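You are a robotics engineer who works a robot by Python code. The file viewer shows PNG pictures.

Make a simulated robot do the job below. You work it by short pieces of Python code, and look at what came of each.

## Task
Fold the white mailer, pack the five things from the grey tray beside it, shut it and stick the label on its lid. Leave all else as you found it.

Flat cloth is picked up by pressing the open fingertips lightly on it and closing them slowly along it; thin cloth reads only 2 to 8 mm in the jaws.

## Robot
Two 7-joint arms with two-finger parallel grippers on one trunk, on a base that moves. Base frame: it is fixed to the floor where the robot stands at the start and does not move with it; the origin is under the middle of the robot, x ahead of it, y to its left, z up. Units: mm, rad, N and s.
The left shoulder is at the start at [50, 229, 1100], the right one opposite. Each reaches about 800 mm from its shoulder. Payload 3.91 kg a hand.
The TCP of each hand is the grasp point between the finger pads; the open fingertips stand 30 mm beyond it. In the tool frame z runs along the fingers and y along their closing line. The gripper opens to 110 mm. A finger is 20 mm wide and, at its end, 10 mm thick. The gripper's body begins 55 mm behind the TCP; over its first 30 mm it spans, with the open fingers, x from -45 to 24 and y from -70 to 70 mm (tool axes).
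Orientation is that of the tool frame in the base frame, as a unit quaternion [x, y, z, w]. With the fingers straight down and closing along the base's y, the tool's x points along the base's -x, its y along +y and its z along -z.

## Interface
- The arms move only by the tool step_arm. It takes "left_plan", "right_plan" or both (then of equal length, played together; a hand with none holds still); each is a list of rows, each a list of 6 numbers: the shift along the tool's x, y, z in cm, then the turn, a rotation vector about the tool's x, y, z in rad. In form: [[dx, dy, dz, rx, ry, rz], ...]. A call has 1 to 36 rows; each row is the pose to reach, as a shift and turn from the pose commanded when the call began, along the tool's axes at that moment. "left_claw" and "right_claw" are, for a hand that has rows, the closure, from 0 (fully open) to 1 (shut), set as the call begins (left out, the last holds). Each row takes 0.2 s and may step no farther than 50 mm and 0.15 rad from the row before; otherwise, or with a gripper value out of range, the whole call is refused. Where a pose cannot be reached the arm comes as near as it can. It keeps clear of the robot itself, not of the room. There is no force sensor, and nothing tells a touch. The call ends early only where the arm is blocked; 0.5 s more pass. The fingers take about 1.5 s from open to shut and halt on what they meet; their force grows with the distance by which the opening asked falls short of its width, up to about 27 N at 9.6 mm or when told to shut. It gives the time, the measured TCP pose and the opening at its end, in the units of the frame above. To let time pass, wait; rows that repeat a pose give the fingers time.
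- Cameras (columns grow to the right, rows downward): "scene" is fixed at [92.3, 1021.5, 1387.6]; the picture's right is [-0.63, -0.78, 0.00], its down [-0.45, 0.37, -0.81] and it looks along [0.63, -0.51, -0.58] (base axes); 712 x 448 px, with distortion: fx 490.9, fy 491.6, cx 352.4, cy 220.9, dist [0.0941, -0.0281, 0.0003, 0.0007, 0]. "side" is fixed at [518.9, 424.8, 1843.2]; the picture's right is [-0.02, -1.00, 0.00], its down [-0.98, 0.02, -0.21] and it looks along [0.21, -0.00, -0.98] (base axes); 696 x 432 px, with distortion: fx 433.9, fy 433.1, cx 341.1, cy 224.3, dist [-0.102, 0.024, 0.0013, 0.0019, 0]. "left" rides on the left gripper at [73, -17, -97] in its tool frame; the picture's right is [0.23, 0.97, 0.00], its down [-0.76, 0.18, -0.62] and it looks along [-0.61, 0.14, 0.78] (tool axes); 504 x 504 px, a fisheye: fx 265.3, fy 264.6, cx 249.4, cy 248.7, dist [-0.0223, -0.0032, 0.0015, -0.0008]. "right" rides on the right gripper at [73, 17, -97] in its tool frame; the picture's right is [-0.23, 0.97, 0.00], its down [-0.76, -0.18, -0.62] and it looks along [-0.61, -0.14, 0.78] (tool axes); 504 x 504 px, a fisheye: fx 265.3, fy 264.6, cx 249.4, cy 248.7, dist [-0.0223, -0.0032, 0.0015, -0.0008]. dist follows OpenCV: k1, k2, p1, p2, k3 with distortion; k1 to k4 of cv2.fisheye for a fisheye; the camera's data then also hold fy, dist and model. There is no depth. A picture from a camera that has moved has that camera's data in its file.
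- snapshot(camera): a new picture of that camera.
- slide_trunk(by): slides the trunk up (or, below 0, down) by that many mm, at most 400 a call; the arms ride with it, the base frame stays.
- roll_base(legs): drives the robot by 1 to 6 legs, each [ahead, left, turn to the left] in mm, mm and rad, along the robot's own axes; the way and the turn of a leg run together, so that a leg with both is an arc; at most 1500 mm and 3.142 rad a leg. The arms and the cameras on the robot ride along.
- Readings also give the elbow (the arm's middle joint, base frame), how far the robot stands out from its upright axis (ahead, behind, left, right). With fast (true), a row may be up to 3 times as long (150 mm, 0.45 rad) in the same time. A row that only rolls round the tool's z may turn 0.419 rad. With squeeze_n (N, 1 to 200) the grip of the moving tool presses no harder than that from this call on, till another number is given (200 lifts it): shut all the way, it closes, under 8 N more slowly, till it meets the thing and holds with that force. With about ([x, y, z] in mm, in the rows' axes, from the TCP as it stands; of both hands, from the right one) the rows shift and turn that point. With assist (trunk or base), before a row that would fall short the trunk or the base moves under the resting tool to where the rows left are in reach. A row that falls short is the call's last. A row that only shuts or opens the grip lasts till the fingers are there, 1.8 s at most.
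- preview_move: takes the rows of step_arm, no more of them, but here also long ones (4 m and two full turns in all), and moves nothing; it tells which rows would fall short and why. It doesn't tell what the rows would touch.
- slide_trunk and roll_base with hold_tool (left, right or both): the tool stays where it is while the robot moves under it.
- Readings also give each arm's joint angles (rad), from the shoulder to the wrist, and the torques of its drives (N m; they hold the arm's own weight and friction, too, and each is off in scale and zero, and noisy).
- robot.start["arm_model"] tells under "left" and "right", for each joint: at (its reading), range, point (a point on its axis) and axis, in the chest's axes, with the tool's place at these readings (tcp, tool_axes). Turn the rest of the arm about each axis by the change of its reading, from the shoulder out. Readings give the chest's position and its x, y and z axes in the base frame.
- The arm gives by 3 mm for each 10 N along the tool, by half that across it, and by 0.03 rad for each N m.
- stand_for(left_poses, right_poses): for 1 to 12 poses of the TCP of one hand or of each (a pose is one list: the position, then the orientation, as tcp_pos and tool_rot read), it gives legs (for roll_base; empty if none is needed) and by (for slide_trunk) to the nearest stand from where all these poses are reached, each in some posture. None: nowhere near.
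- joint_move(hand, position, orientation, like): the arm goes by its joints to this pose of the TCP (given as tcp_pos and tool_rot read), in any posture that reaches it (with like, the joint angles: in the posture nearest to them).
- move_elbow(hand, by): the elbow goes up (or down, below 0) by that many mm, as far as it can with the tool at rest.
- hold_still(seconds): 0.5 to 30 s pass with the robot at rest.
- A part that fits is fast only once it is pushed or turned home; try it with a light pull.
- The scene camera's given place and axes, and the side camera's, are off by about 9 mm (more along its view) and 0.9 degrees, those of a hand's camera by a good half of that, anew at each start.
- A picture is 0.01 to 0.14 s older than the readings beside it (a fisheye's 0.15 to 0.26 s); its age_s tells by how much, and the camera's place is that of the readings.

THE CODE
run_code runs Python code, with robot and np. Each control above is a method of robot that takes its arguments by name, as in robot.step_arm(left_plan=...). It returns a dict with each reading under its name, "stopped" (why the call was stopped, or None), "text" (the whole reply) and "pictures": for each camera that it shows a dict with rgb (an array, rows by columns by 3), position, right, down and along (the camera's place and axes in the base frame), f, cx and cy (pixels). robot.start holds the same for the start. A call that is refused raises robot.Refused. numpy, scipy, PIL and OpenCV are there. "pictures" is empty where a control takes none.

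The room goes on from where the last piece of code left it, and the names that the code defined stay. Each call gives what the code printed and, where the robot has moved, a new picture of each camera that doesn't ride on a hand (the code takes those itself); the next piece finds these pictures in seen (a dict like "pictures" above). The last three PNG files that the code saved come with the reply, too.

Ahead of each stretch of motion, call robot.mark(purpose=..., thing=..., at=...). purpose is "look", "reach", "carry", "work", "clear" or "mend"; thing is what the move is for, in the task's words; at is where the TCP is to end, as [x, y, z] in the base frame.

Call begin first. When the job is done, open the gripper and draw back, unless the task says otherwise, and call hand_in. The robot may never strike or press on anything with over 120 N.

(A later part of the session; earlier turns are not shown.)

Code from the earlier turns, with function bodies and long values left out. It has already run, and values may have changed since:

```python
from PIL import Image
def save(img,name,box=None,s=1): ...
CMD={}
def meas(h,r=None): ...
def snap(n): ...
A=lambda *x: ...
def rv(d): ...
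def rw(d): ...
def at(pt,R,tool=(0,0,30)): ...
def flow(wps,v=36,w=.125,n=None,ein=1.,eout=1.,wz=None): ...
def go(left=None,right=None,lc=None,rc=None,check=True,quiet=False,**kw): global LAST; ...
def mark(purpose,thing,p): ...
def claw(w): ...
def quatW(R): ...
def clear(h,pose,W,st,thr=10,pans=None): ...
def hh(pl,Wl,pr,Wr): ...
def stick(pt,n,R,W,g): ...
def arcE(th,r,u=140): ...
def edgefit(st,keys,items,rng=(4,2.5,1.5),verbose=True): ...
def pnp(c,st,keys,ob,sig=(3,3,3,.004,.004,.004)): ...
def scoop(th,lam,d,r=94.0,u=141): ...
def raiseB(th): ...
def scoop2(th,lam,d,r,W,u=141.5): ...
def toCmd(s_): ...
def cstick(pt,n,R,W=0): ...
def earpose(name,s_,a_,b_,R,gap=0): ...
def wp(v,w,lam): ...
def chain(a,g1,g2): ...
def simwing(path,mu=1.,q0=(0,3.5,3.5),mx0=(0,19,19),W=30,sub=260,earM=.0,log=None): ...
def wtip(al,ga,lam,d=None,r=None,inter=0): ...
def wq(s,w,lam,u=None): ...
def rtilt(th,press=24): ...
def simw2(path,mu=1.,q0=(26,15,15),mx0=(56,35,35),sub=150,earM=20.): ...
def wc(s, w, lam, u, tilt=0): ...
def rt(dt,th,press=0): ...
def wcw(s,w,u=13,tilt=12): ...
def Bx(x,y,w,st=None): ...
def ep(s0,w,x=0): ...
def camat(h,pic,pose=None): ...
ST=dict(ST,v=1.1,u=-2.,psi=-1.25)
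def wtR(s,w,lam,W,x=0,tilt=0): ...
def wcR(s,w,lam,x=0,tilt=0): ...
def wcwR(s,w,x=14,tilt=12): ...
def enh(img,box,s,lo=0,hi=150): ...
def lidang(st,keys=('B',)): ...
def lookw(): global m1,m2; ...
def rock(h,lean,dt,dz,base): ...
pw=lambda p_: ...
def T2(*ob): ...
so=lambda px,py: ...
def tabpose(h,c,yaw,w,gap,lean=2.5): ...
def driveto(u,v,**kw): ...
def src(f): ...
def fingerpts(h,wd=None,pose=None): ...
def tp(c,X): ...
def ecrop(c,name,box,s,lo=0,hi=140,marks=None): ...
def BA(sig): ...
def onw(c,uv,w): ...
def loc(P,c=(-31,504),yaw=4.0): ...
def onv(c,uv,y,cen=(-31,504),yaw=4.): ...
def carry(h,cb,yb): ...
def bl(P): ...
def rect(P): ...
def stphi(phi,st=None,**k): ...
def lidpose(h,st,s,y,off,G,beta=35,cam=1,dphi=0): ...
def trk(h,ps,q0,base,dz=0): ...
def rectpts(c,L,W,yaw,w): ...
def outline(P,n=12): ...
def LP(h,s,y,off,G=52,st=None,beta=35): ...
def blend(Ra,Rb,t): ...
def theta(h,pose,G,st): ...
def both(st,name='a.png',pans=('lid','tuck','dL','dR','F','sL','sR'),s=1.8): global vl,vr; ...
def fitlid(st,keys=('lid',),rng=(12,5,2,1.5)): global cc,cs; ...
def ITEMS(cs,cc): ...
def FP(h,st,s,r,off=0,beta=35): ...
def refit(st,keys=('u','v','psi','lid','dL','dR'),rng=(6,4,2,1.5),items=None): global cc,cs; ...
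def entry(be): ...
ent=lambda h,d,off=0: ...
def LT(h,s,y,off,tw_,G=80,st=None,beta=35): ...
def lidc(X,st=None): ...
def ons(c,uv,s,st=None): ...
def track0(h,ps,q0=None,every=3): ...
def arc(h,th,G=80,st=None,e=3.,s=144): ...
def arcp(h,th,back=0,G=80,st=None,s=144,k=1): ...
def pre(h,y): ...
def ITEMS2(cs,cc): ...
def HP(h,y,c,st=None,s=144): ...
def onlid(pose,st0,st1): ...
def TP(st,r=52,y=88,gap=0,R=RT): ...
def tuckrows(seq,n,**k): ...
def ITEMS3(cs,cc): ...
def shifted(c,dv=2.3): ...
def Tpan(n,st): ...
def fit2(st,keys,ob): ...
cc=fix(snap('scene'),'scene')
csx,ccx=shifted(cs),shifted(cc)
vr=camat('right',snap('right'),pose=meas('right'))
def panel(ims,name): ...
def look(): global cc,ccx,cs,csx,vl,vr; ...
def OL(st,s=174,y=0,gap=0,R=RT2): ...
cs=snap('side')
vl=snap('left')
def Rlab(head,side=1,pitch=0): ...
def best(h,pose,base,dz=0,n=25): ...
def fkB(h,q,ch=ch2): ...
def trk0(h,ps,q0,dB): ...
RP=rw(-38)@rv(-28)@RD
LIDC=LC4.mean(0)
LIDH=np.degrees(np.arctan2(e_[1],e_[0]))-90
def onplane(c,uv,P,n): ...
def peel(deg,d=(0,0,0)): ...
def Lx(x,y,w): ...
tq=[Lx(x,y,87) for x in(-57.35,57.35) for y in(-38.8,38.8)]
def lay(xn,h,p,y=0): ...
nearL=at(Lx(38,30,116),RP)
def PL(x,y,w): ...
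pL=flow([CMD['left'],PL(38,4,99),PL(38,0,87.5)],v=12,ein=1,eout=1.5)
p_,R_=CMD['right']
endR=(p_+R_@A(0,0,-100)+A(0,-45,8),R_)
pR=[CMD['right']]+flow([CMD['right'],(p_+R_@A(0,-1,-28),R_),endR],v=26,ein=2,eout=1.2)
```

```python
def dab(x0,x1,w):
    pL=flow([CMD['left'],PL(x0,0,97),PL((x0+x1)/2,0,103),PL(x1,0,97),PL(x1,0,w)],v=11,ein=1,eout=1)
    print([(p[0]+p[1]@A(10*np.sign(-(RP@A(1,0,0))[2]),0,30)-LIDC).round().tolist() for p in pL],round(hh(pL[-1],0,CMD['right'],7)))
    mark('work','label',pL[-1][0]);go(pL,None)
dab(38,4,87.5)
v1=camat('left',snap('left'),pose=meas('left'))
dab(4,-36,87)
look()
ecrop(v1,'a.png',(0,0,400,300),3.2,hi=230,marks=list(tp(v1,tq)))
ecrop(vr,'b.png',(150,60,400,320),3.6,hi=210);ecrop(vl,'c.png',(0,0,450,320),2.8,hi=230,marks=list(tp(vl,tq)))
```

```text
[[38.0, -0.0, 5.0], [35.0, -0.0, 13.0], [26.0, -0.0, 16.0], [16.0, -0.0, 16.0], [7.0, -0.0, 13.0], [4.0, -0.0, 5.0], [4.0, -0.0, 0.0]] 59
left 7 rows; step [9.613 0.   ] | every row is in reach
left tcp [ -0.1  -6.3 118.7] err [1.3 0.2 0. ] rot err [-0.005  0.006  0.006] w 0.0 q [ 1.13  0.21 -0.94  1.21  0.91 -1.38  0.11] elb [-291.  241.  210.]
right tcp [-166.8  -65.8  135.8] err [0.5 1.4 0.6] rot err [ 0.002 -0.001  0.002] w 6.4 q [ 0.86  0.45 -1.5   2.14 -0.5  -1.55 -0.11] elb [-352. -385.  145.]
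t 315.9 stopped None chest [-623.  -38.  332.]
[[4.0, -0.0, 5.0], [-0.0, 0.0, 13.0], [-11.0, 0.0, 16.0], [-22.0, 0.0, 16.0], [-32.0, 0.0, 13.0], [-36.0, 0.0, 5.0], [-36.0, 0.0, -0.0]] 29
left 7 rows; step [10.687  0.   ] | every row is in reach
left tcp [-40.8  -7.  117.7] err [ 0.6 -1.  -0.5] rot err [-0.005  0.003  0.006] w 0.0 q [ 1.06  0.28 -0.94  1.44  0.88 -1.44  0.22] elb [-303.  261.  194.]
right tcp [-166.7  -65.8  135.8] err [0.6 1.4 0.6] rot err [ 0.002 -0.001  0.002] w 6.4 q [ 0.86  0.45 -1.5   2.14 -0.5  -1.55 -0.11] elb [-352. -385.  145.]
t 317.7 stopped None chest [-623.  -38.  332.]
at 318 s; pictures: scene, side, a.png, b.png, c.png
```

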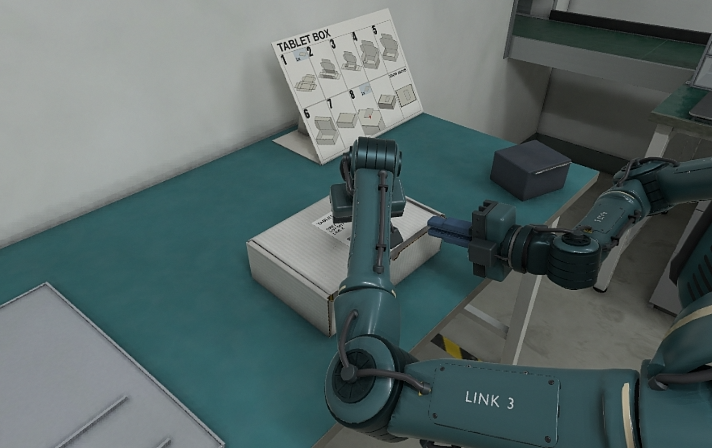

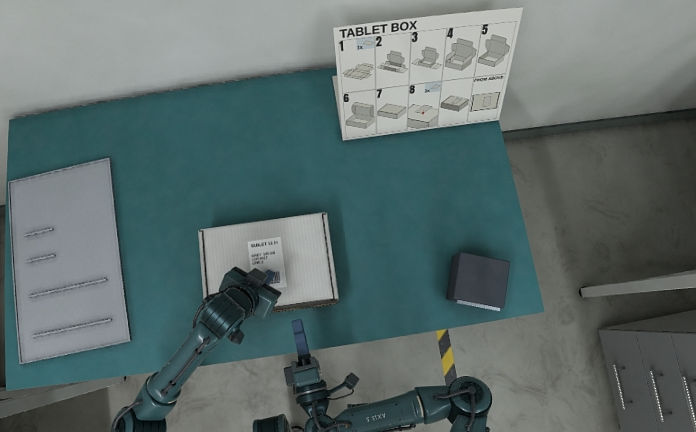

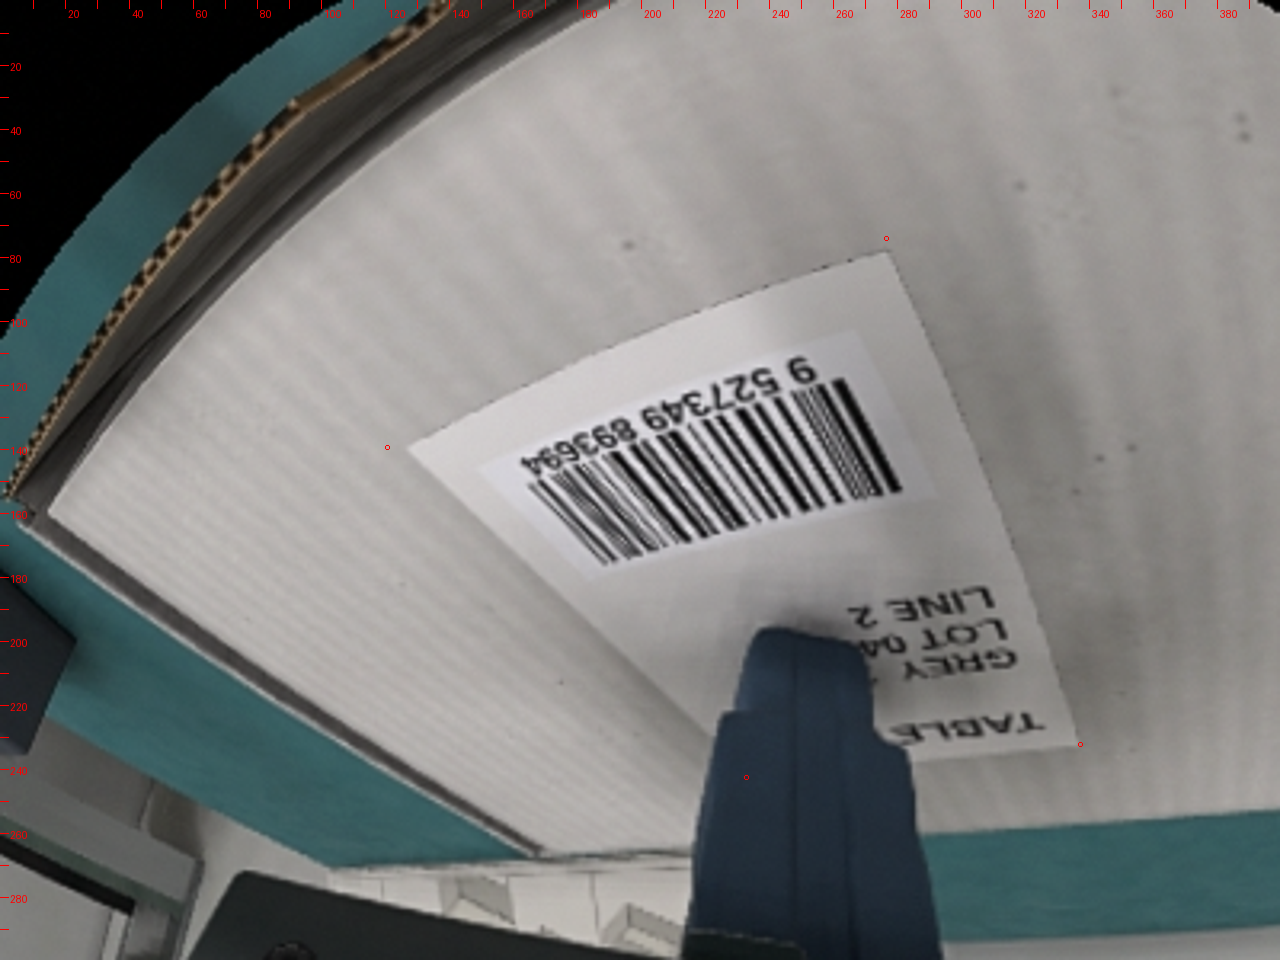

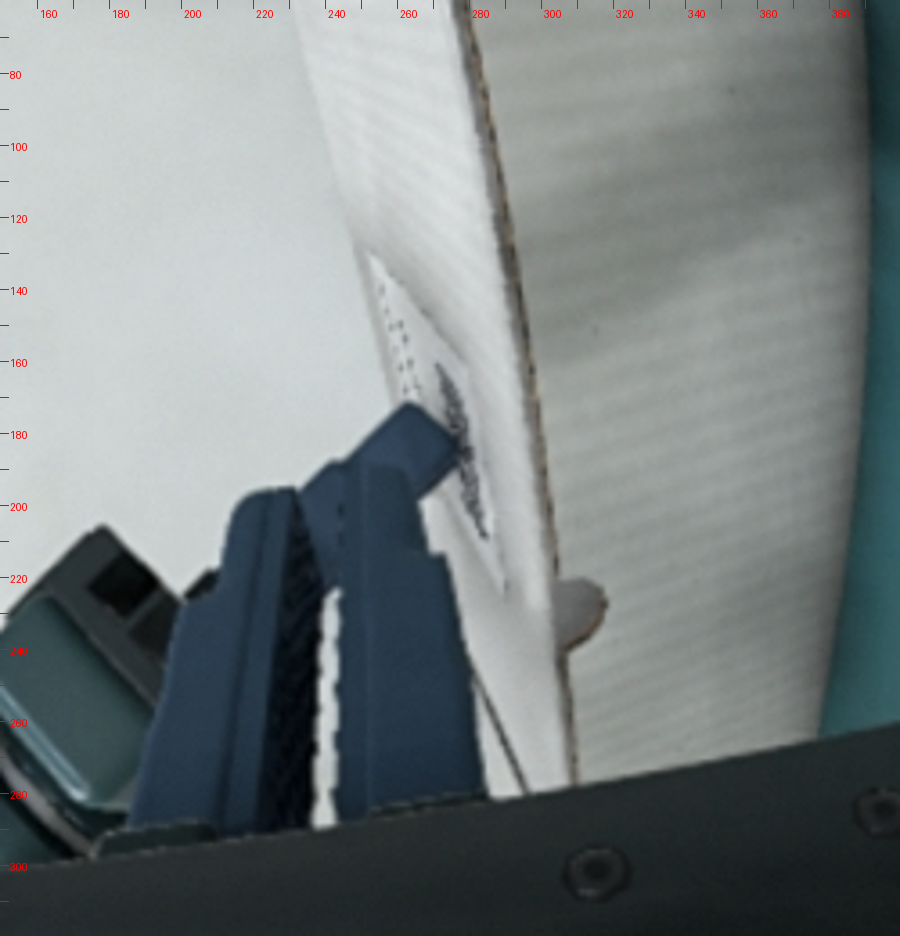

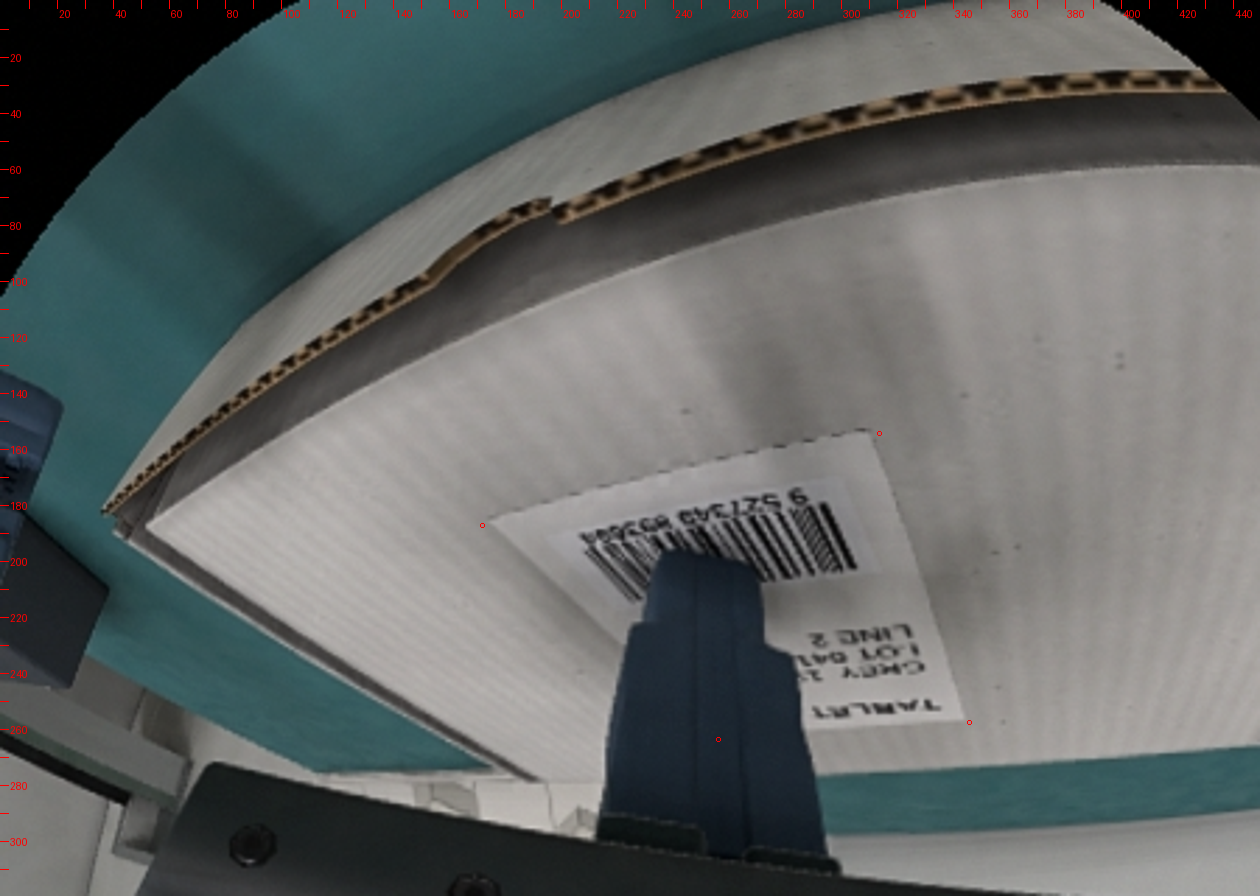

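```python
pL=[PL(-36,0,84.8),PL(-36,0,84.8)]+flow([PL(-36,0,84.8),PL(-37,2,100),PL(-62,45,150)],v=24,ein=1.5,eout=1)
print([round(hh(p,0,CMD['right'],7)) for p in pL])
mark('work','label',pL[0][0])
go(pL[:2],None)
mark('clear','label',pL[-1][0])
go(pL[2:],None)
look()
ecrop(cs,'a.png',(185,200,355,335),7,hi=230,marks=list(tp(csx,tq)))
ecrop(vr,'b.png',(180,20,420,300),3.8,hi=210);ecrop(vl,'c.png',(0,60,504,320),2.6,hi=230)
```

```text
[28, 28, 31, 41, 59, 75, 87, 89]
left 2 rows; step [2.2 0. ] | every row is in reach
left tcp [-40.9  -6.9 117.6] err [ 0.5 -0.9  1.6] rot err [-0.008 -0.     0.006] w 0.0 q [ 1.06  0.28 -0.94  1.44  0.88 -1.43  0.22] elb [-303.  261.  195.]
right tcp [-166.8  -66.   135.7] err [0.5 1.2 0.5] rot err [ 0.002 -0.001  0.002] w 6.4 q [ 0.86  0.45 -1.5   2.14 -0.5  -1.55 -0.11] elb [-352. -385.  145.]
t 318.2 stopped None chest [-623.  -39.  332.]
left 6 rows; step [19.838  0.   ] | every row is in reach
left tcp [-66.4  39.8 180.2] err [ 0.4  0.5 -1. ] rot err [-0.005  0.006  0.006] w 0.0 q [ 1.1   0.41 -0.85  1.63  0.99 -1.6   0.25] elb [-308.  299.  215.]
right tcp [-166.6  -65.9  135.6] err [0.7 1.3 0.4] rot err [-0.     0.001  0.003] w 6.4 q [ 0.86  0.45 -1.5   2.14 -0.5  -1.55 -0.11] elb [-352. -385.  145.]
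t 320.4 stopped None chest [-623.  -39.  332.]
at 320 s; pictures: scene, side, a.png, b.png, c.png
```

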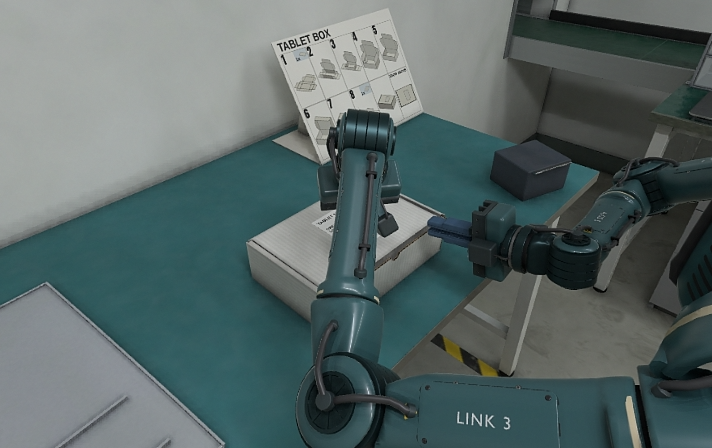

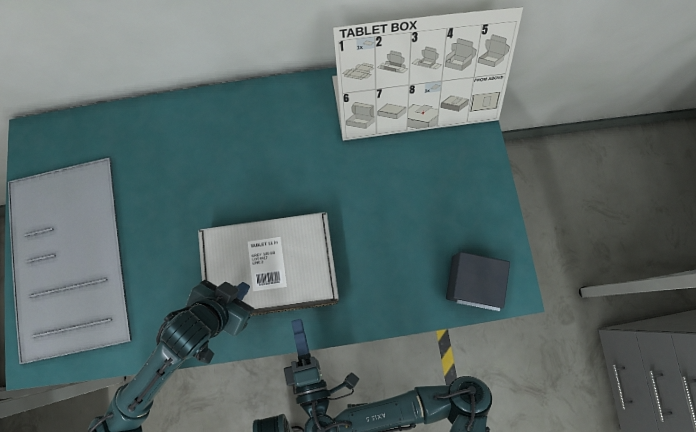

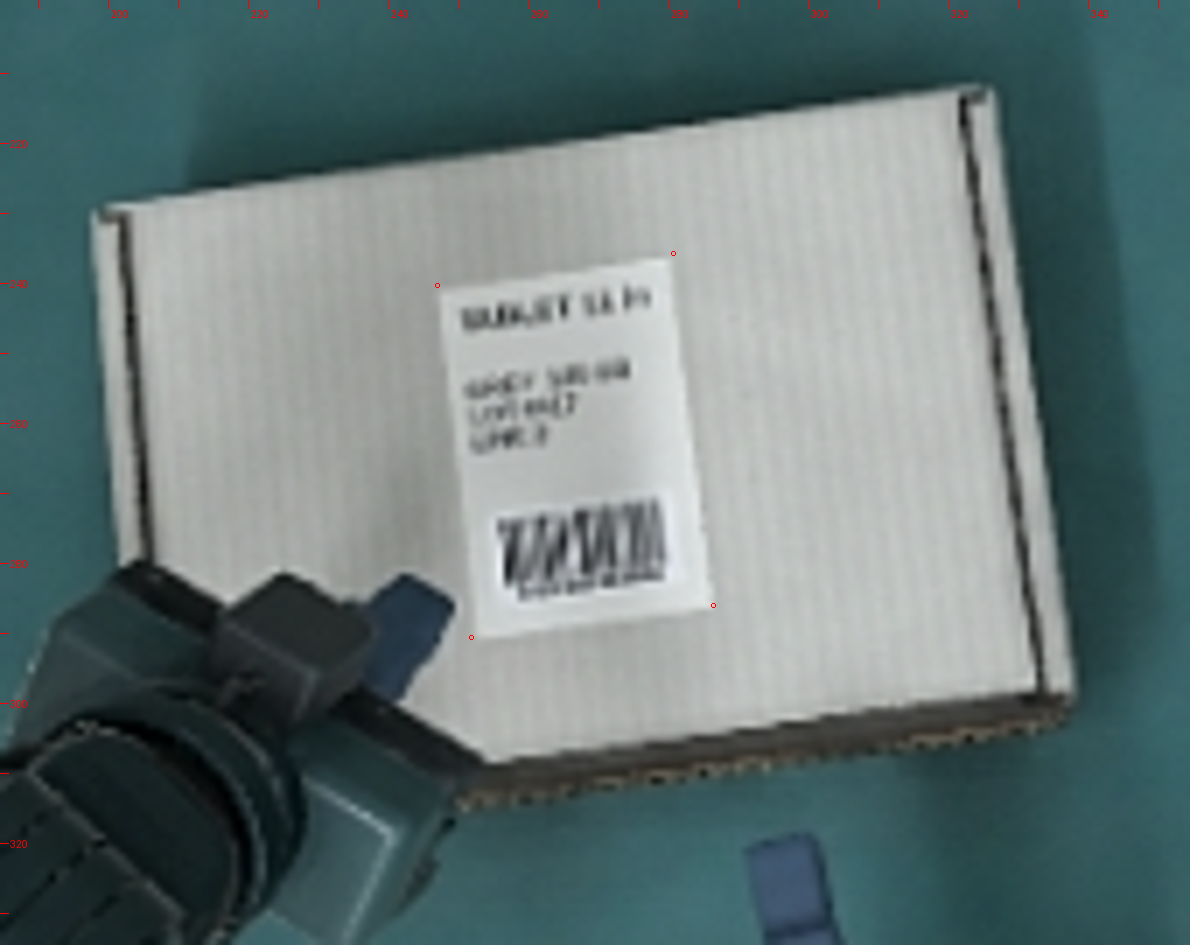

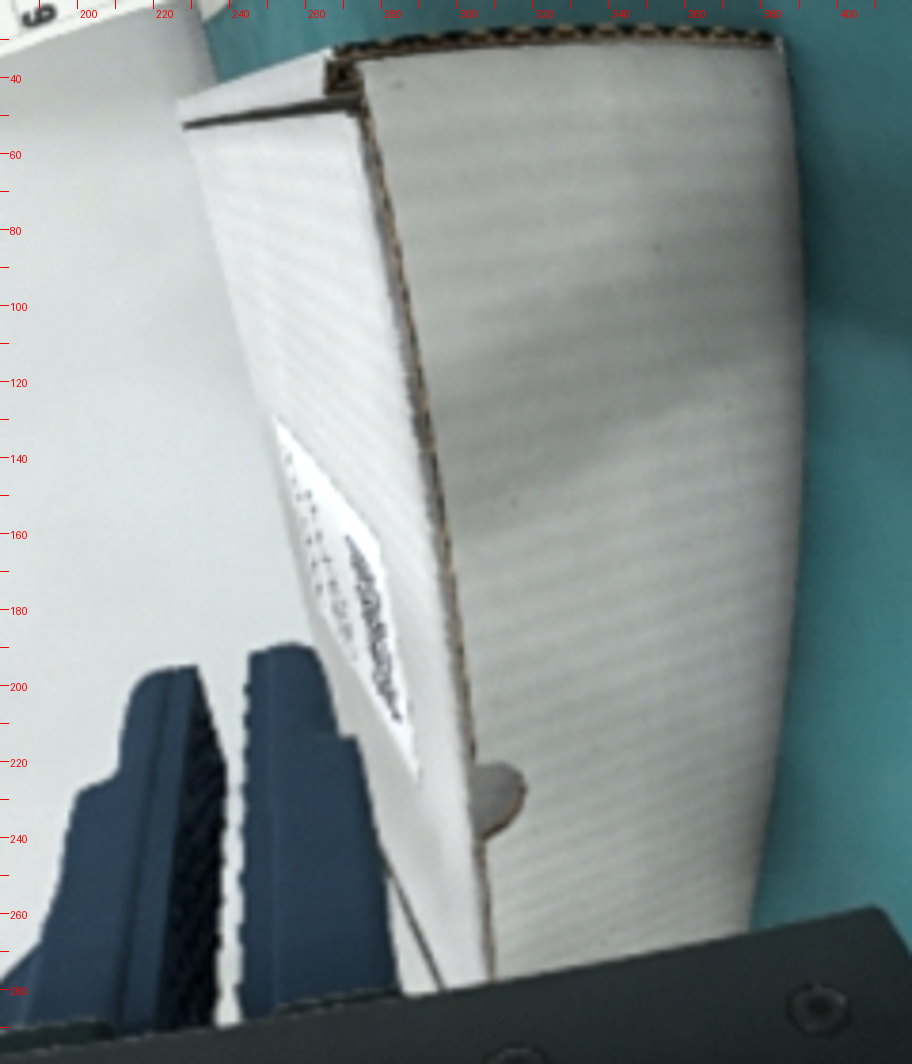

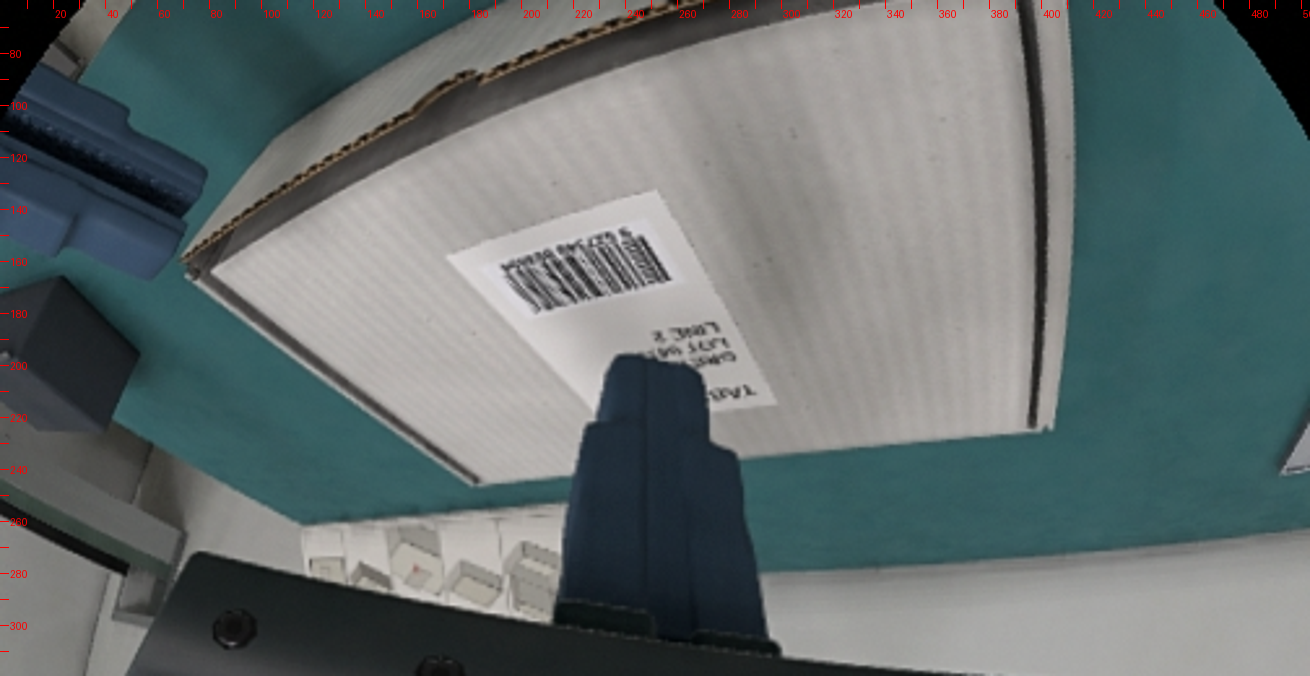

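```python
pl_,Rl_=CMD['left'];p_,R_=CMD['right']
pL=flow([CMD['left'],(A(-200,170,240),Rl_)],v=30,ein=1.2,eout=1.5)
pR=flow([CMD['right'],(A(-240,-190,200),R_)],n=len(pL))
print([clear('left',p,110,ST,thr=15) for p in pL],[clear('right',p,110,ST,thr=15) for p in pR])
track0('left',pL);track0('right',pR)
mark('clear','mailer',pL[-1][0])
go(pL,pR,lc=0,rc=0)
look()
save(cs['rgb'],'a.png',s=2);ecrop(cc,'b.png',(230,165,480,345),4.6,hi=220)
```

```text
['', '', '', '', '', '', '', '', ''] ['', '', '', '', '', '', '', '', '']
0 [ 1.09  0.43 -0.84  1.67  1.   -1.61  0.25] elb [-311.  307.  212.] 0.0
3 [ 1.04  0.62 -0.73  1.93  1.11 -1.7   0.31] elb [-341.  360.  212.] 0.0
6 [ 0.97  0.82 -0.58  2.14  1.28 -1.75  0.34] elb [-383.  410.  222.] 0.0
8 [ 0.94  0.9  -0.52  2.19  1.35 -1.76  0.34] elb [-401.  427.  228.] 0.0
0 [ 0.86  0.47 -1.5   2.17 -0.5  -1.56 -0.11] elb [-356. -391.  147.] 0.0
3 [ 0.86  0.64 -1.49  2.38 -0.48 -1.6  -0.13] elb [-375. -437.  163.] 0.0
6 [ 0.86  0.84 -1.47  2.51 -0.45 -1.59 -0.13] elb [-403. -484.  188.] 19.5
8 [ 0.86  0.96 -1.45  2.51 -0.43 -1.57 -0.11] elb [-425. -510.  207.] 53.1
left 9 rows; step [26.8  0. ] | right 9 rows; step [19.926  0.   ] | right hand would fall short: row 7, 8, 9 (row 7: joint 4 at its end (1 is at the shoulder); short by 19.0 mm and 0.0 rad; the last pose is in reach with the trunk moved by 100.0 mm; with assist the robot looks for a place from which the rows are in reach)
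Traceback (most recent call last):
  File "code231", line 8, in <module>
    go(pL,pR,lc=0,rc=0)
    ~~^^^^^^^^^^^^^^^^^
  File "code15", line 59, in go
    if check and not prev(left,right): raise RuntimeError('preview failed')
                                       ^^^^^^^^^^^^^^^^^^^^^^^^^^^^^^^^^^^^
RuntimeError: preview failed
at 320 s; pictures: scene, side
```

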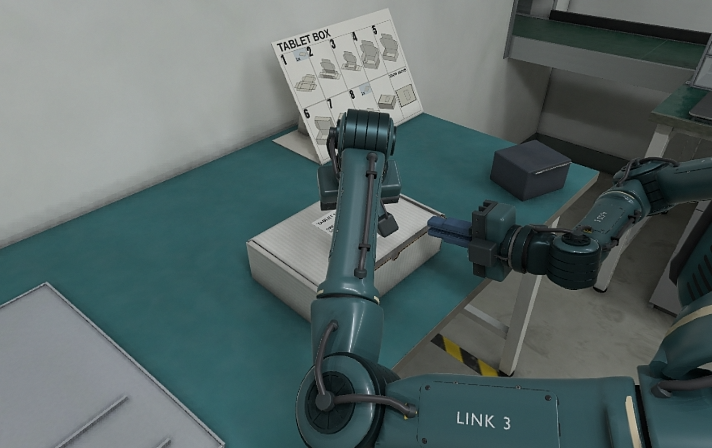

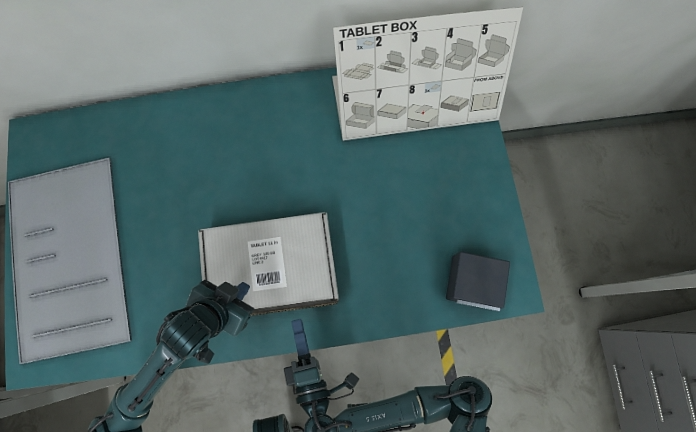

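```python
pR=flow([CMD['right'],(A(-245,-115,150),rw(22)@R_)],n=len(pL))
print([clear('right',p,110,ST,thr=15) for p in pR],min(hh(a,110,b,110) for a,b in zip(pL,pR)))
track0('right',pR)
mark('clear','mailer',pR[-1][0])
go(pL,pR,lc=0,rc=0)
look()
save(cs['rgb'],'a.png',s=2);ecrop(cc,'b.png',(230,165,480,345),4.6,hi=220);save(vr['rgb'],'c.png',s=2)
```

```text
['', '', '', '', '', '', '', '', ''] 47.07396899019475
0 [ 0.86  0.47 -1.51  2.16 -0.5  -1.54 -0.11] elb [-356. -391.  147.] 0.0
3 [ 0.86  0.64 -1.55  2.32 -0.5  -1.41 -0.1 ] elb [-375. -437.  163.] 0.0
6 [ 0.87  0.82 -1.6   2.45 -0.53 -1.23 -0.07] elb [-401. -481.  186.] 0.0
8 [ 0.87  0.92 -1.62  2.5  -0.55 -1.13 -0.05] elb [-417. -501.  200.] 0.0
left 9 rows; step [26.8  0. ] | right 9 rows; step [11.779  0.049] | every row is in reach
left tcp [-198.5  171.5  239.2] err [ 1.5  1.5 -0.8] rot err [-0.007  0.004  0.008] w 109.9 q [ 0.96  0.91 -0.53  2.19  1.36 -1.74  0.35] elb [-401.  430.  231.]
right tcp [-244.5 -115.5  150.4] err [ 0.5 -0.5  0.4] rot err [0.002 0.003 0.002] w 109.9 q [ 0.9   0.92 -1.63  2.51 -0.53 -1.14 -0.05] elb [-413. -502.  201.]
t 322.7 stopped None chest [-622.  -39.  329.]
at 323 s; pictures: scene, side, a.png, b.png, c.png
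```

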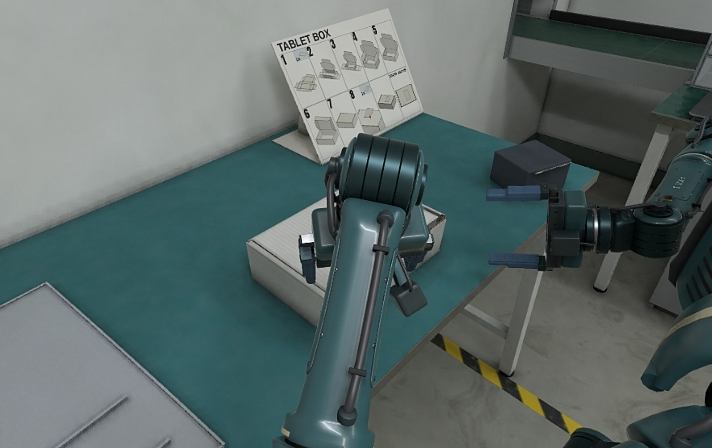

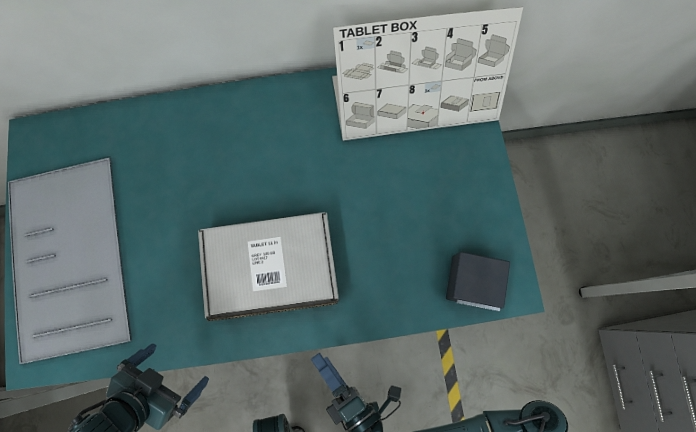

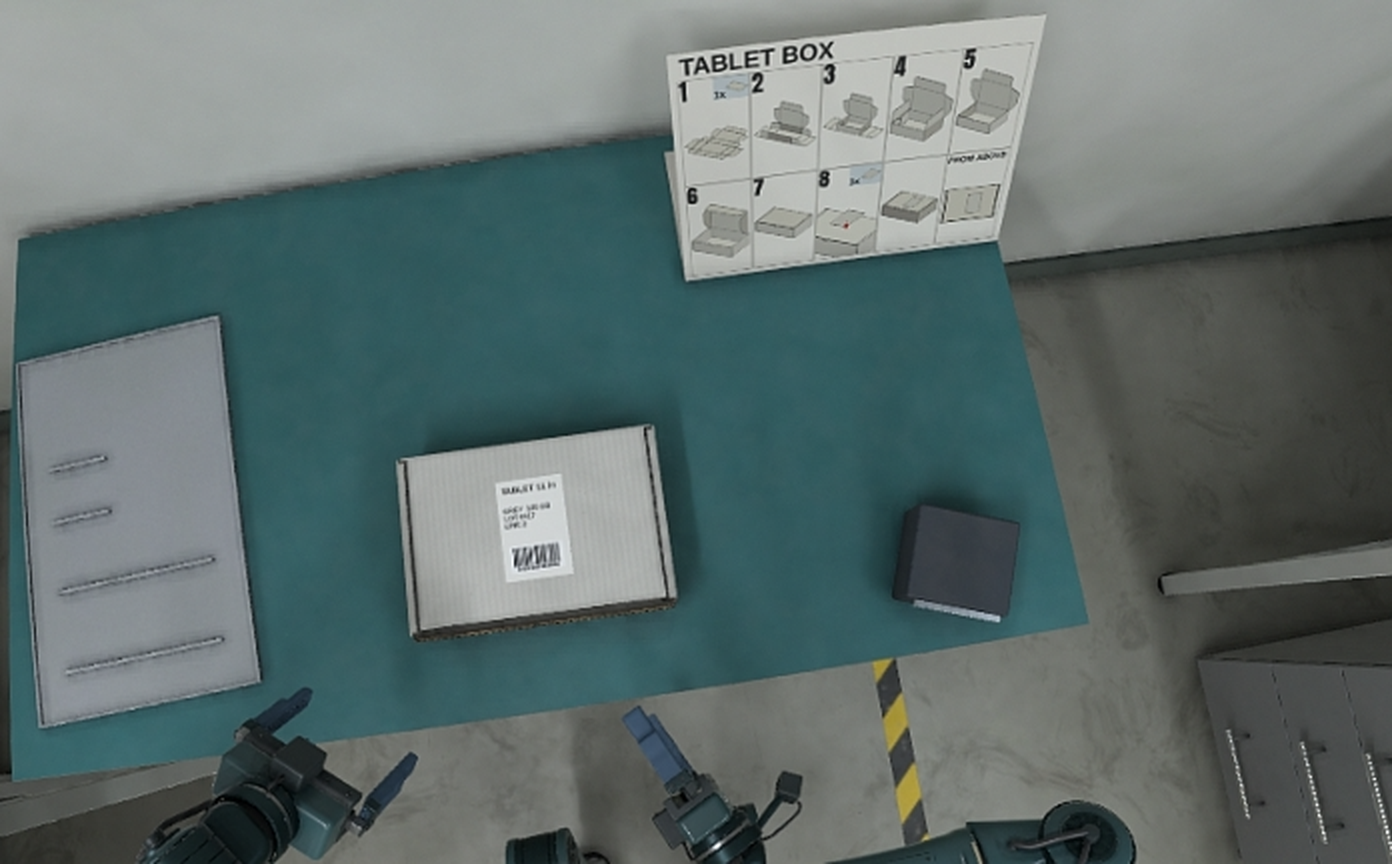

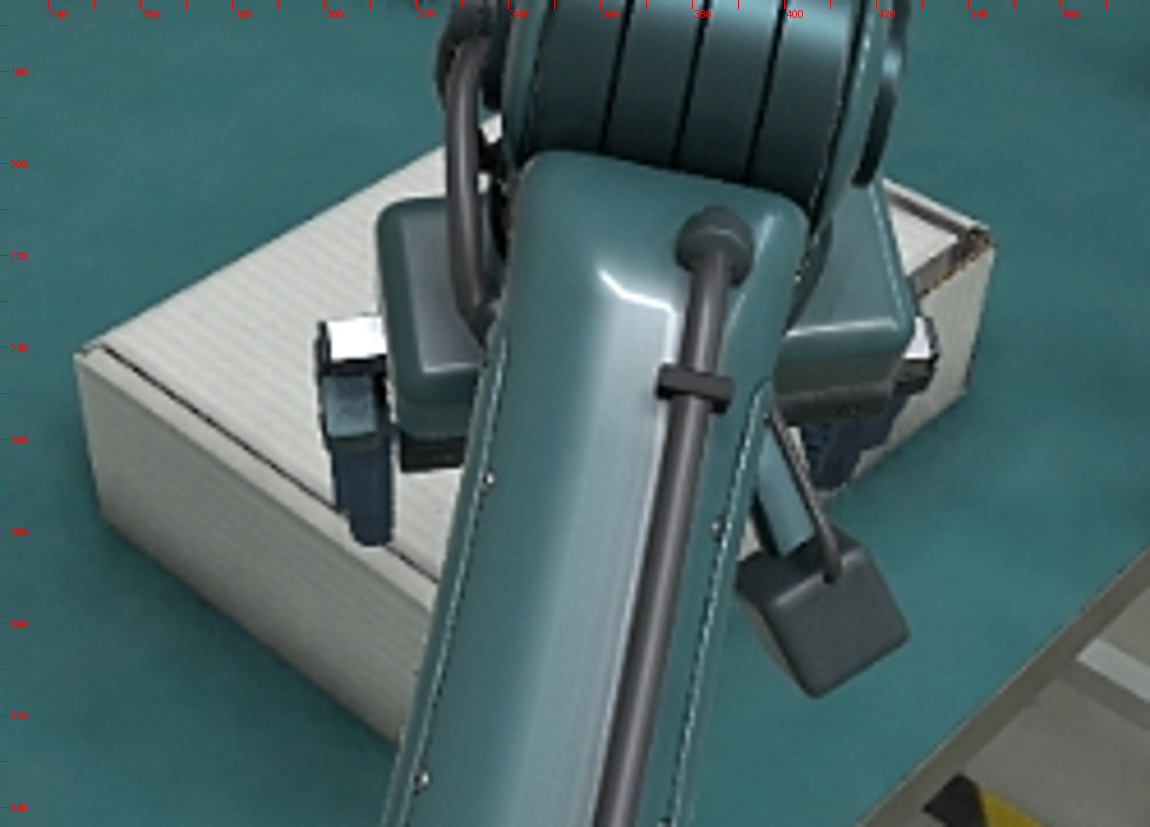

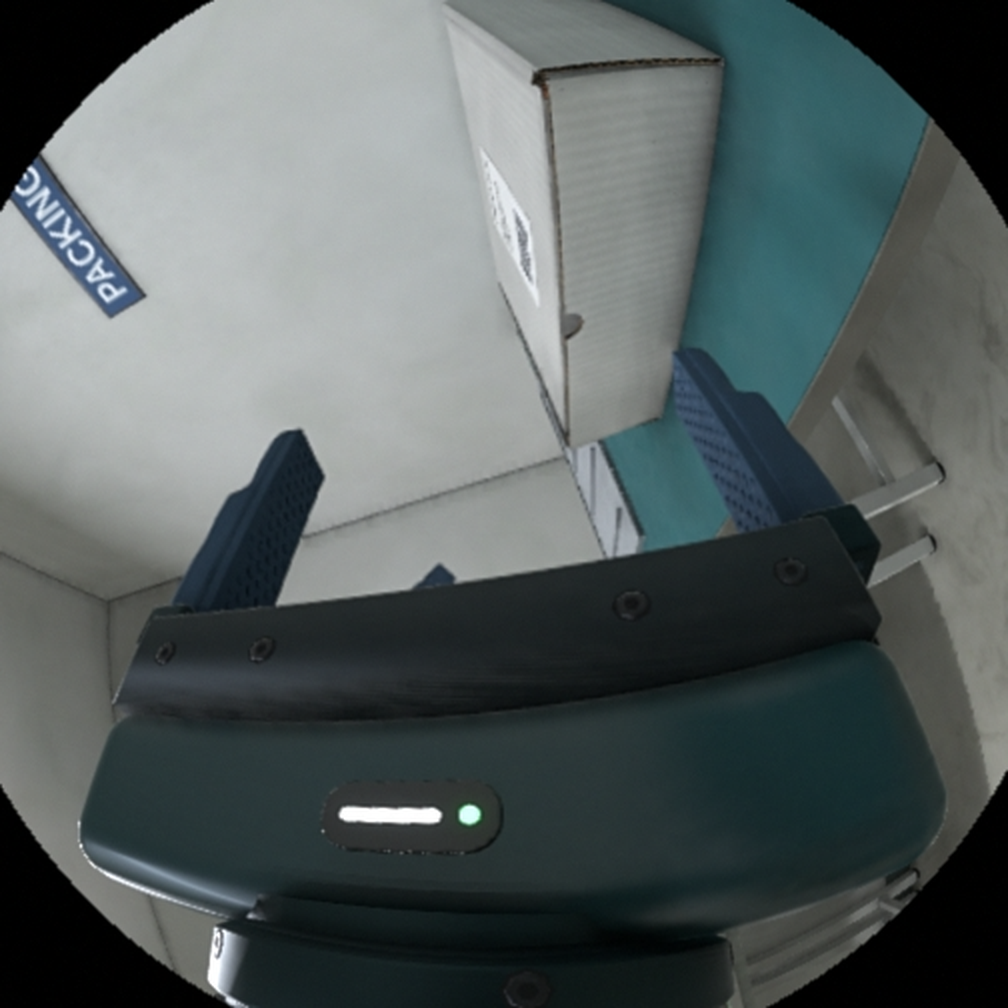

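```python
s0=robot.start['pictures']['side']['rgb'];s1=cs['rgb']
Image.fromarray(np.vstack([s0,s1])).resize((1044,1296),Image.LANCZOS).save('a.png')
g0=s0.mean(2);g1=s1.mean(2)
Image.fromarray(np.dstack([g0,g1,g1]).astype(np.uint8)).resize((1392,864),Image.LANCZOS).save('b.png')
L4=np.array([onw(csx,(x/7+184.5,y/7+199.5),87) for x,y in[(439,289),(671,257),(712,604),(474,638)]])
print('label centre off lid centre',((L4.mean(0)-LIDC)@rw(LIDH)).round(1));e_=L4[0]-L4[1]+L4[3]-L4[2];print('skew deg',round(np.degrees(np.arctan2(e_[1],e_[0]))-90-LIDH,1))
```

```text
label centre off lid centre [-0.5  0.   0. ]
skew deg 0.4
at 323 s; pictures: a.png, b.png
```

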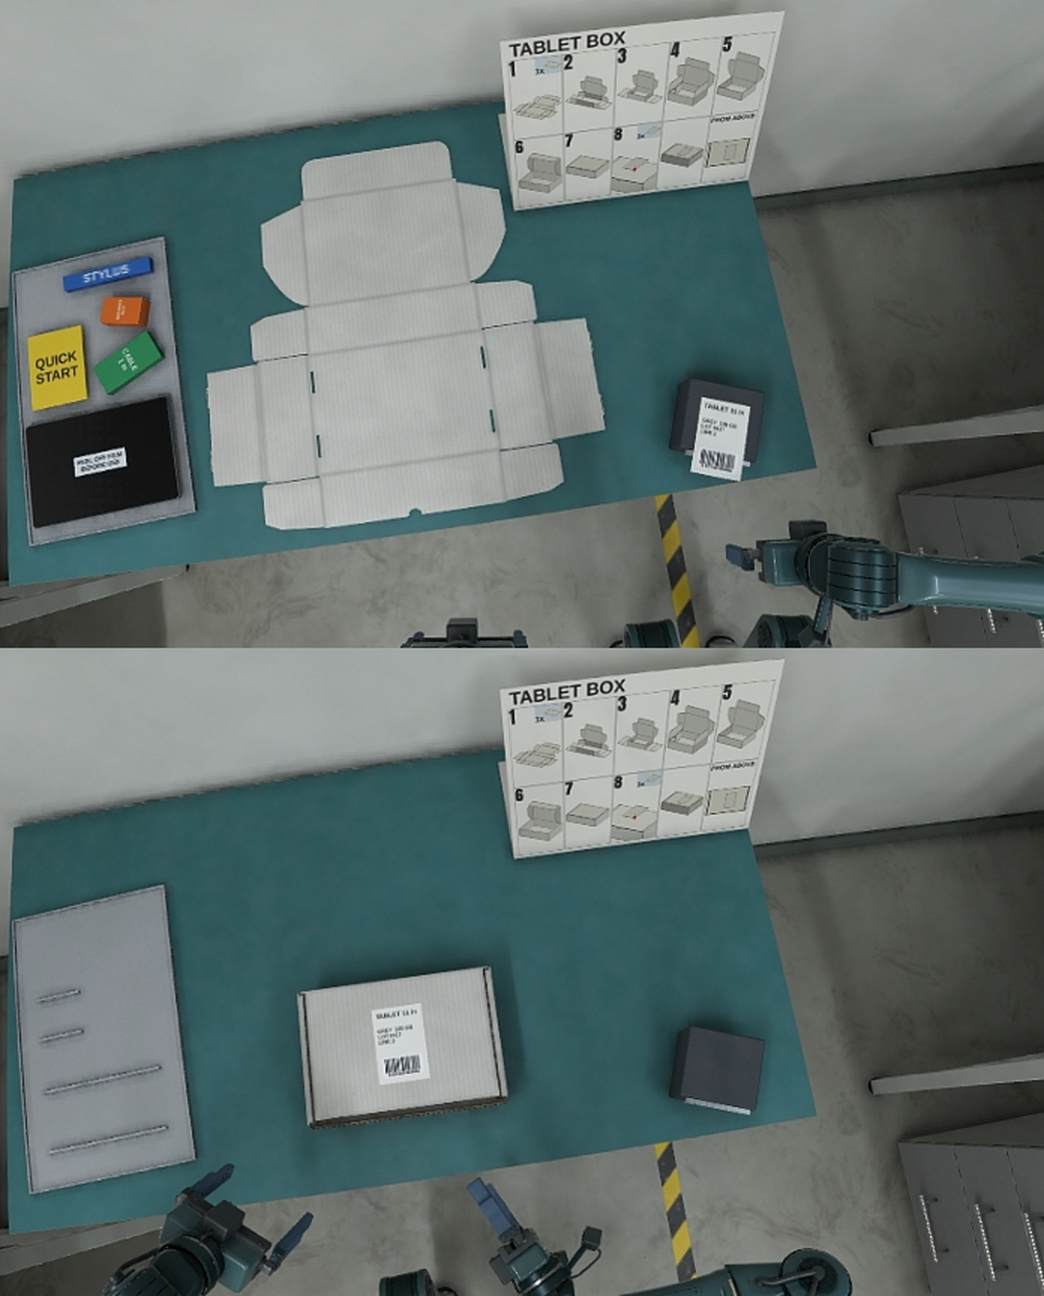

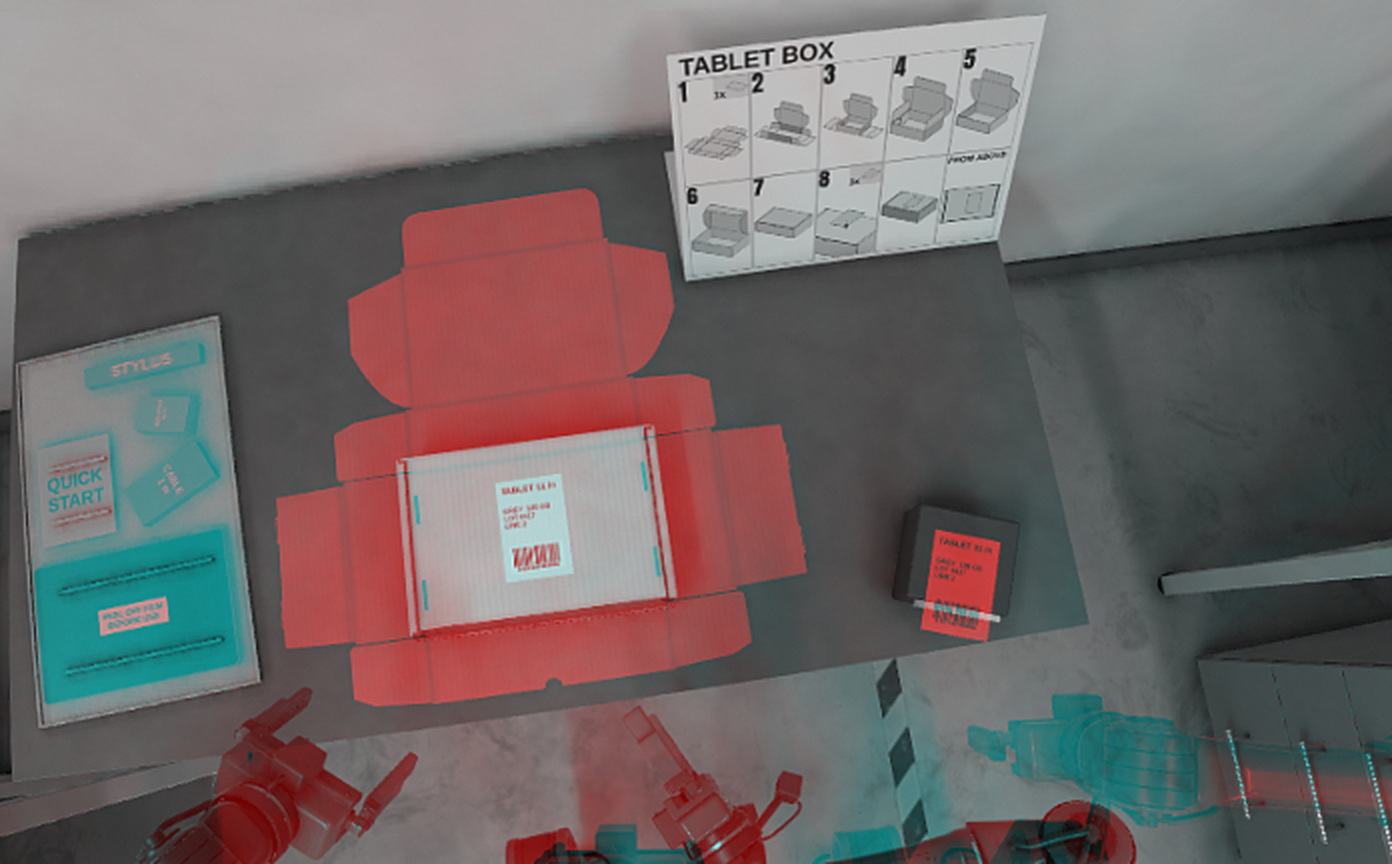

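Request:
hand_in()

```text
Handed in.
```

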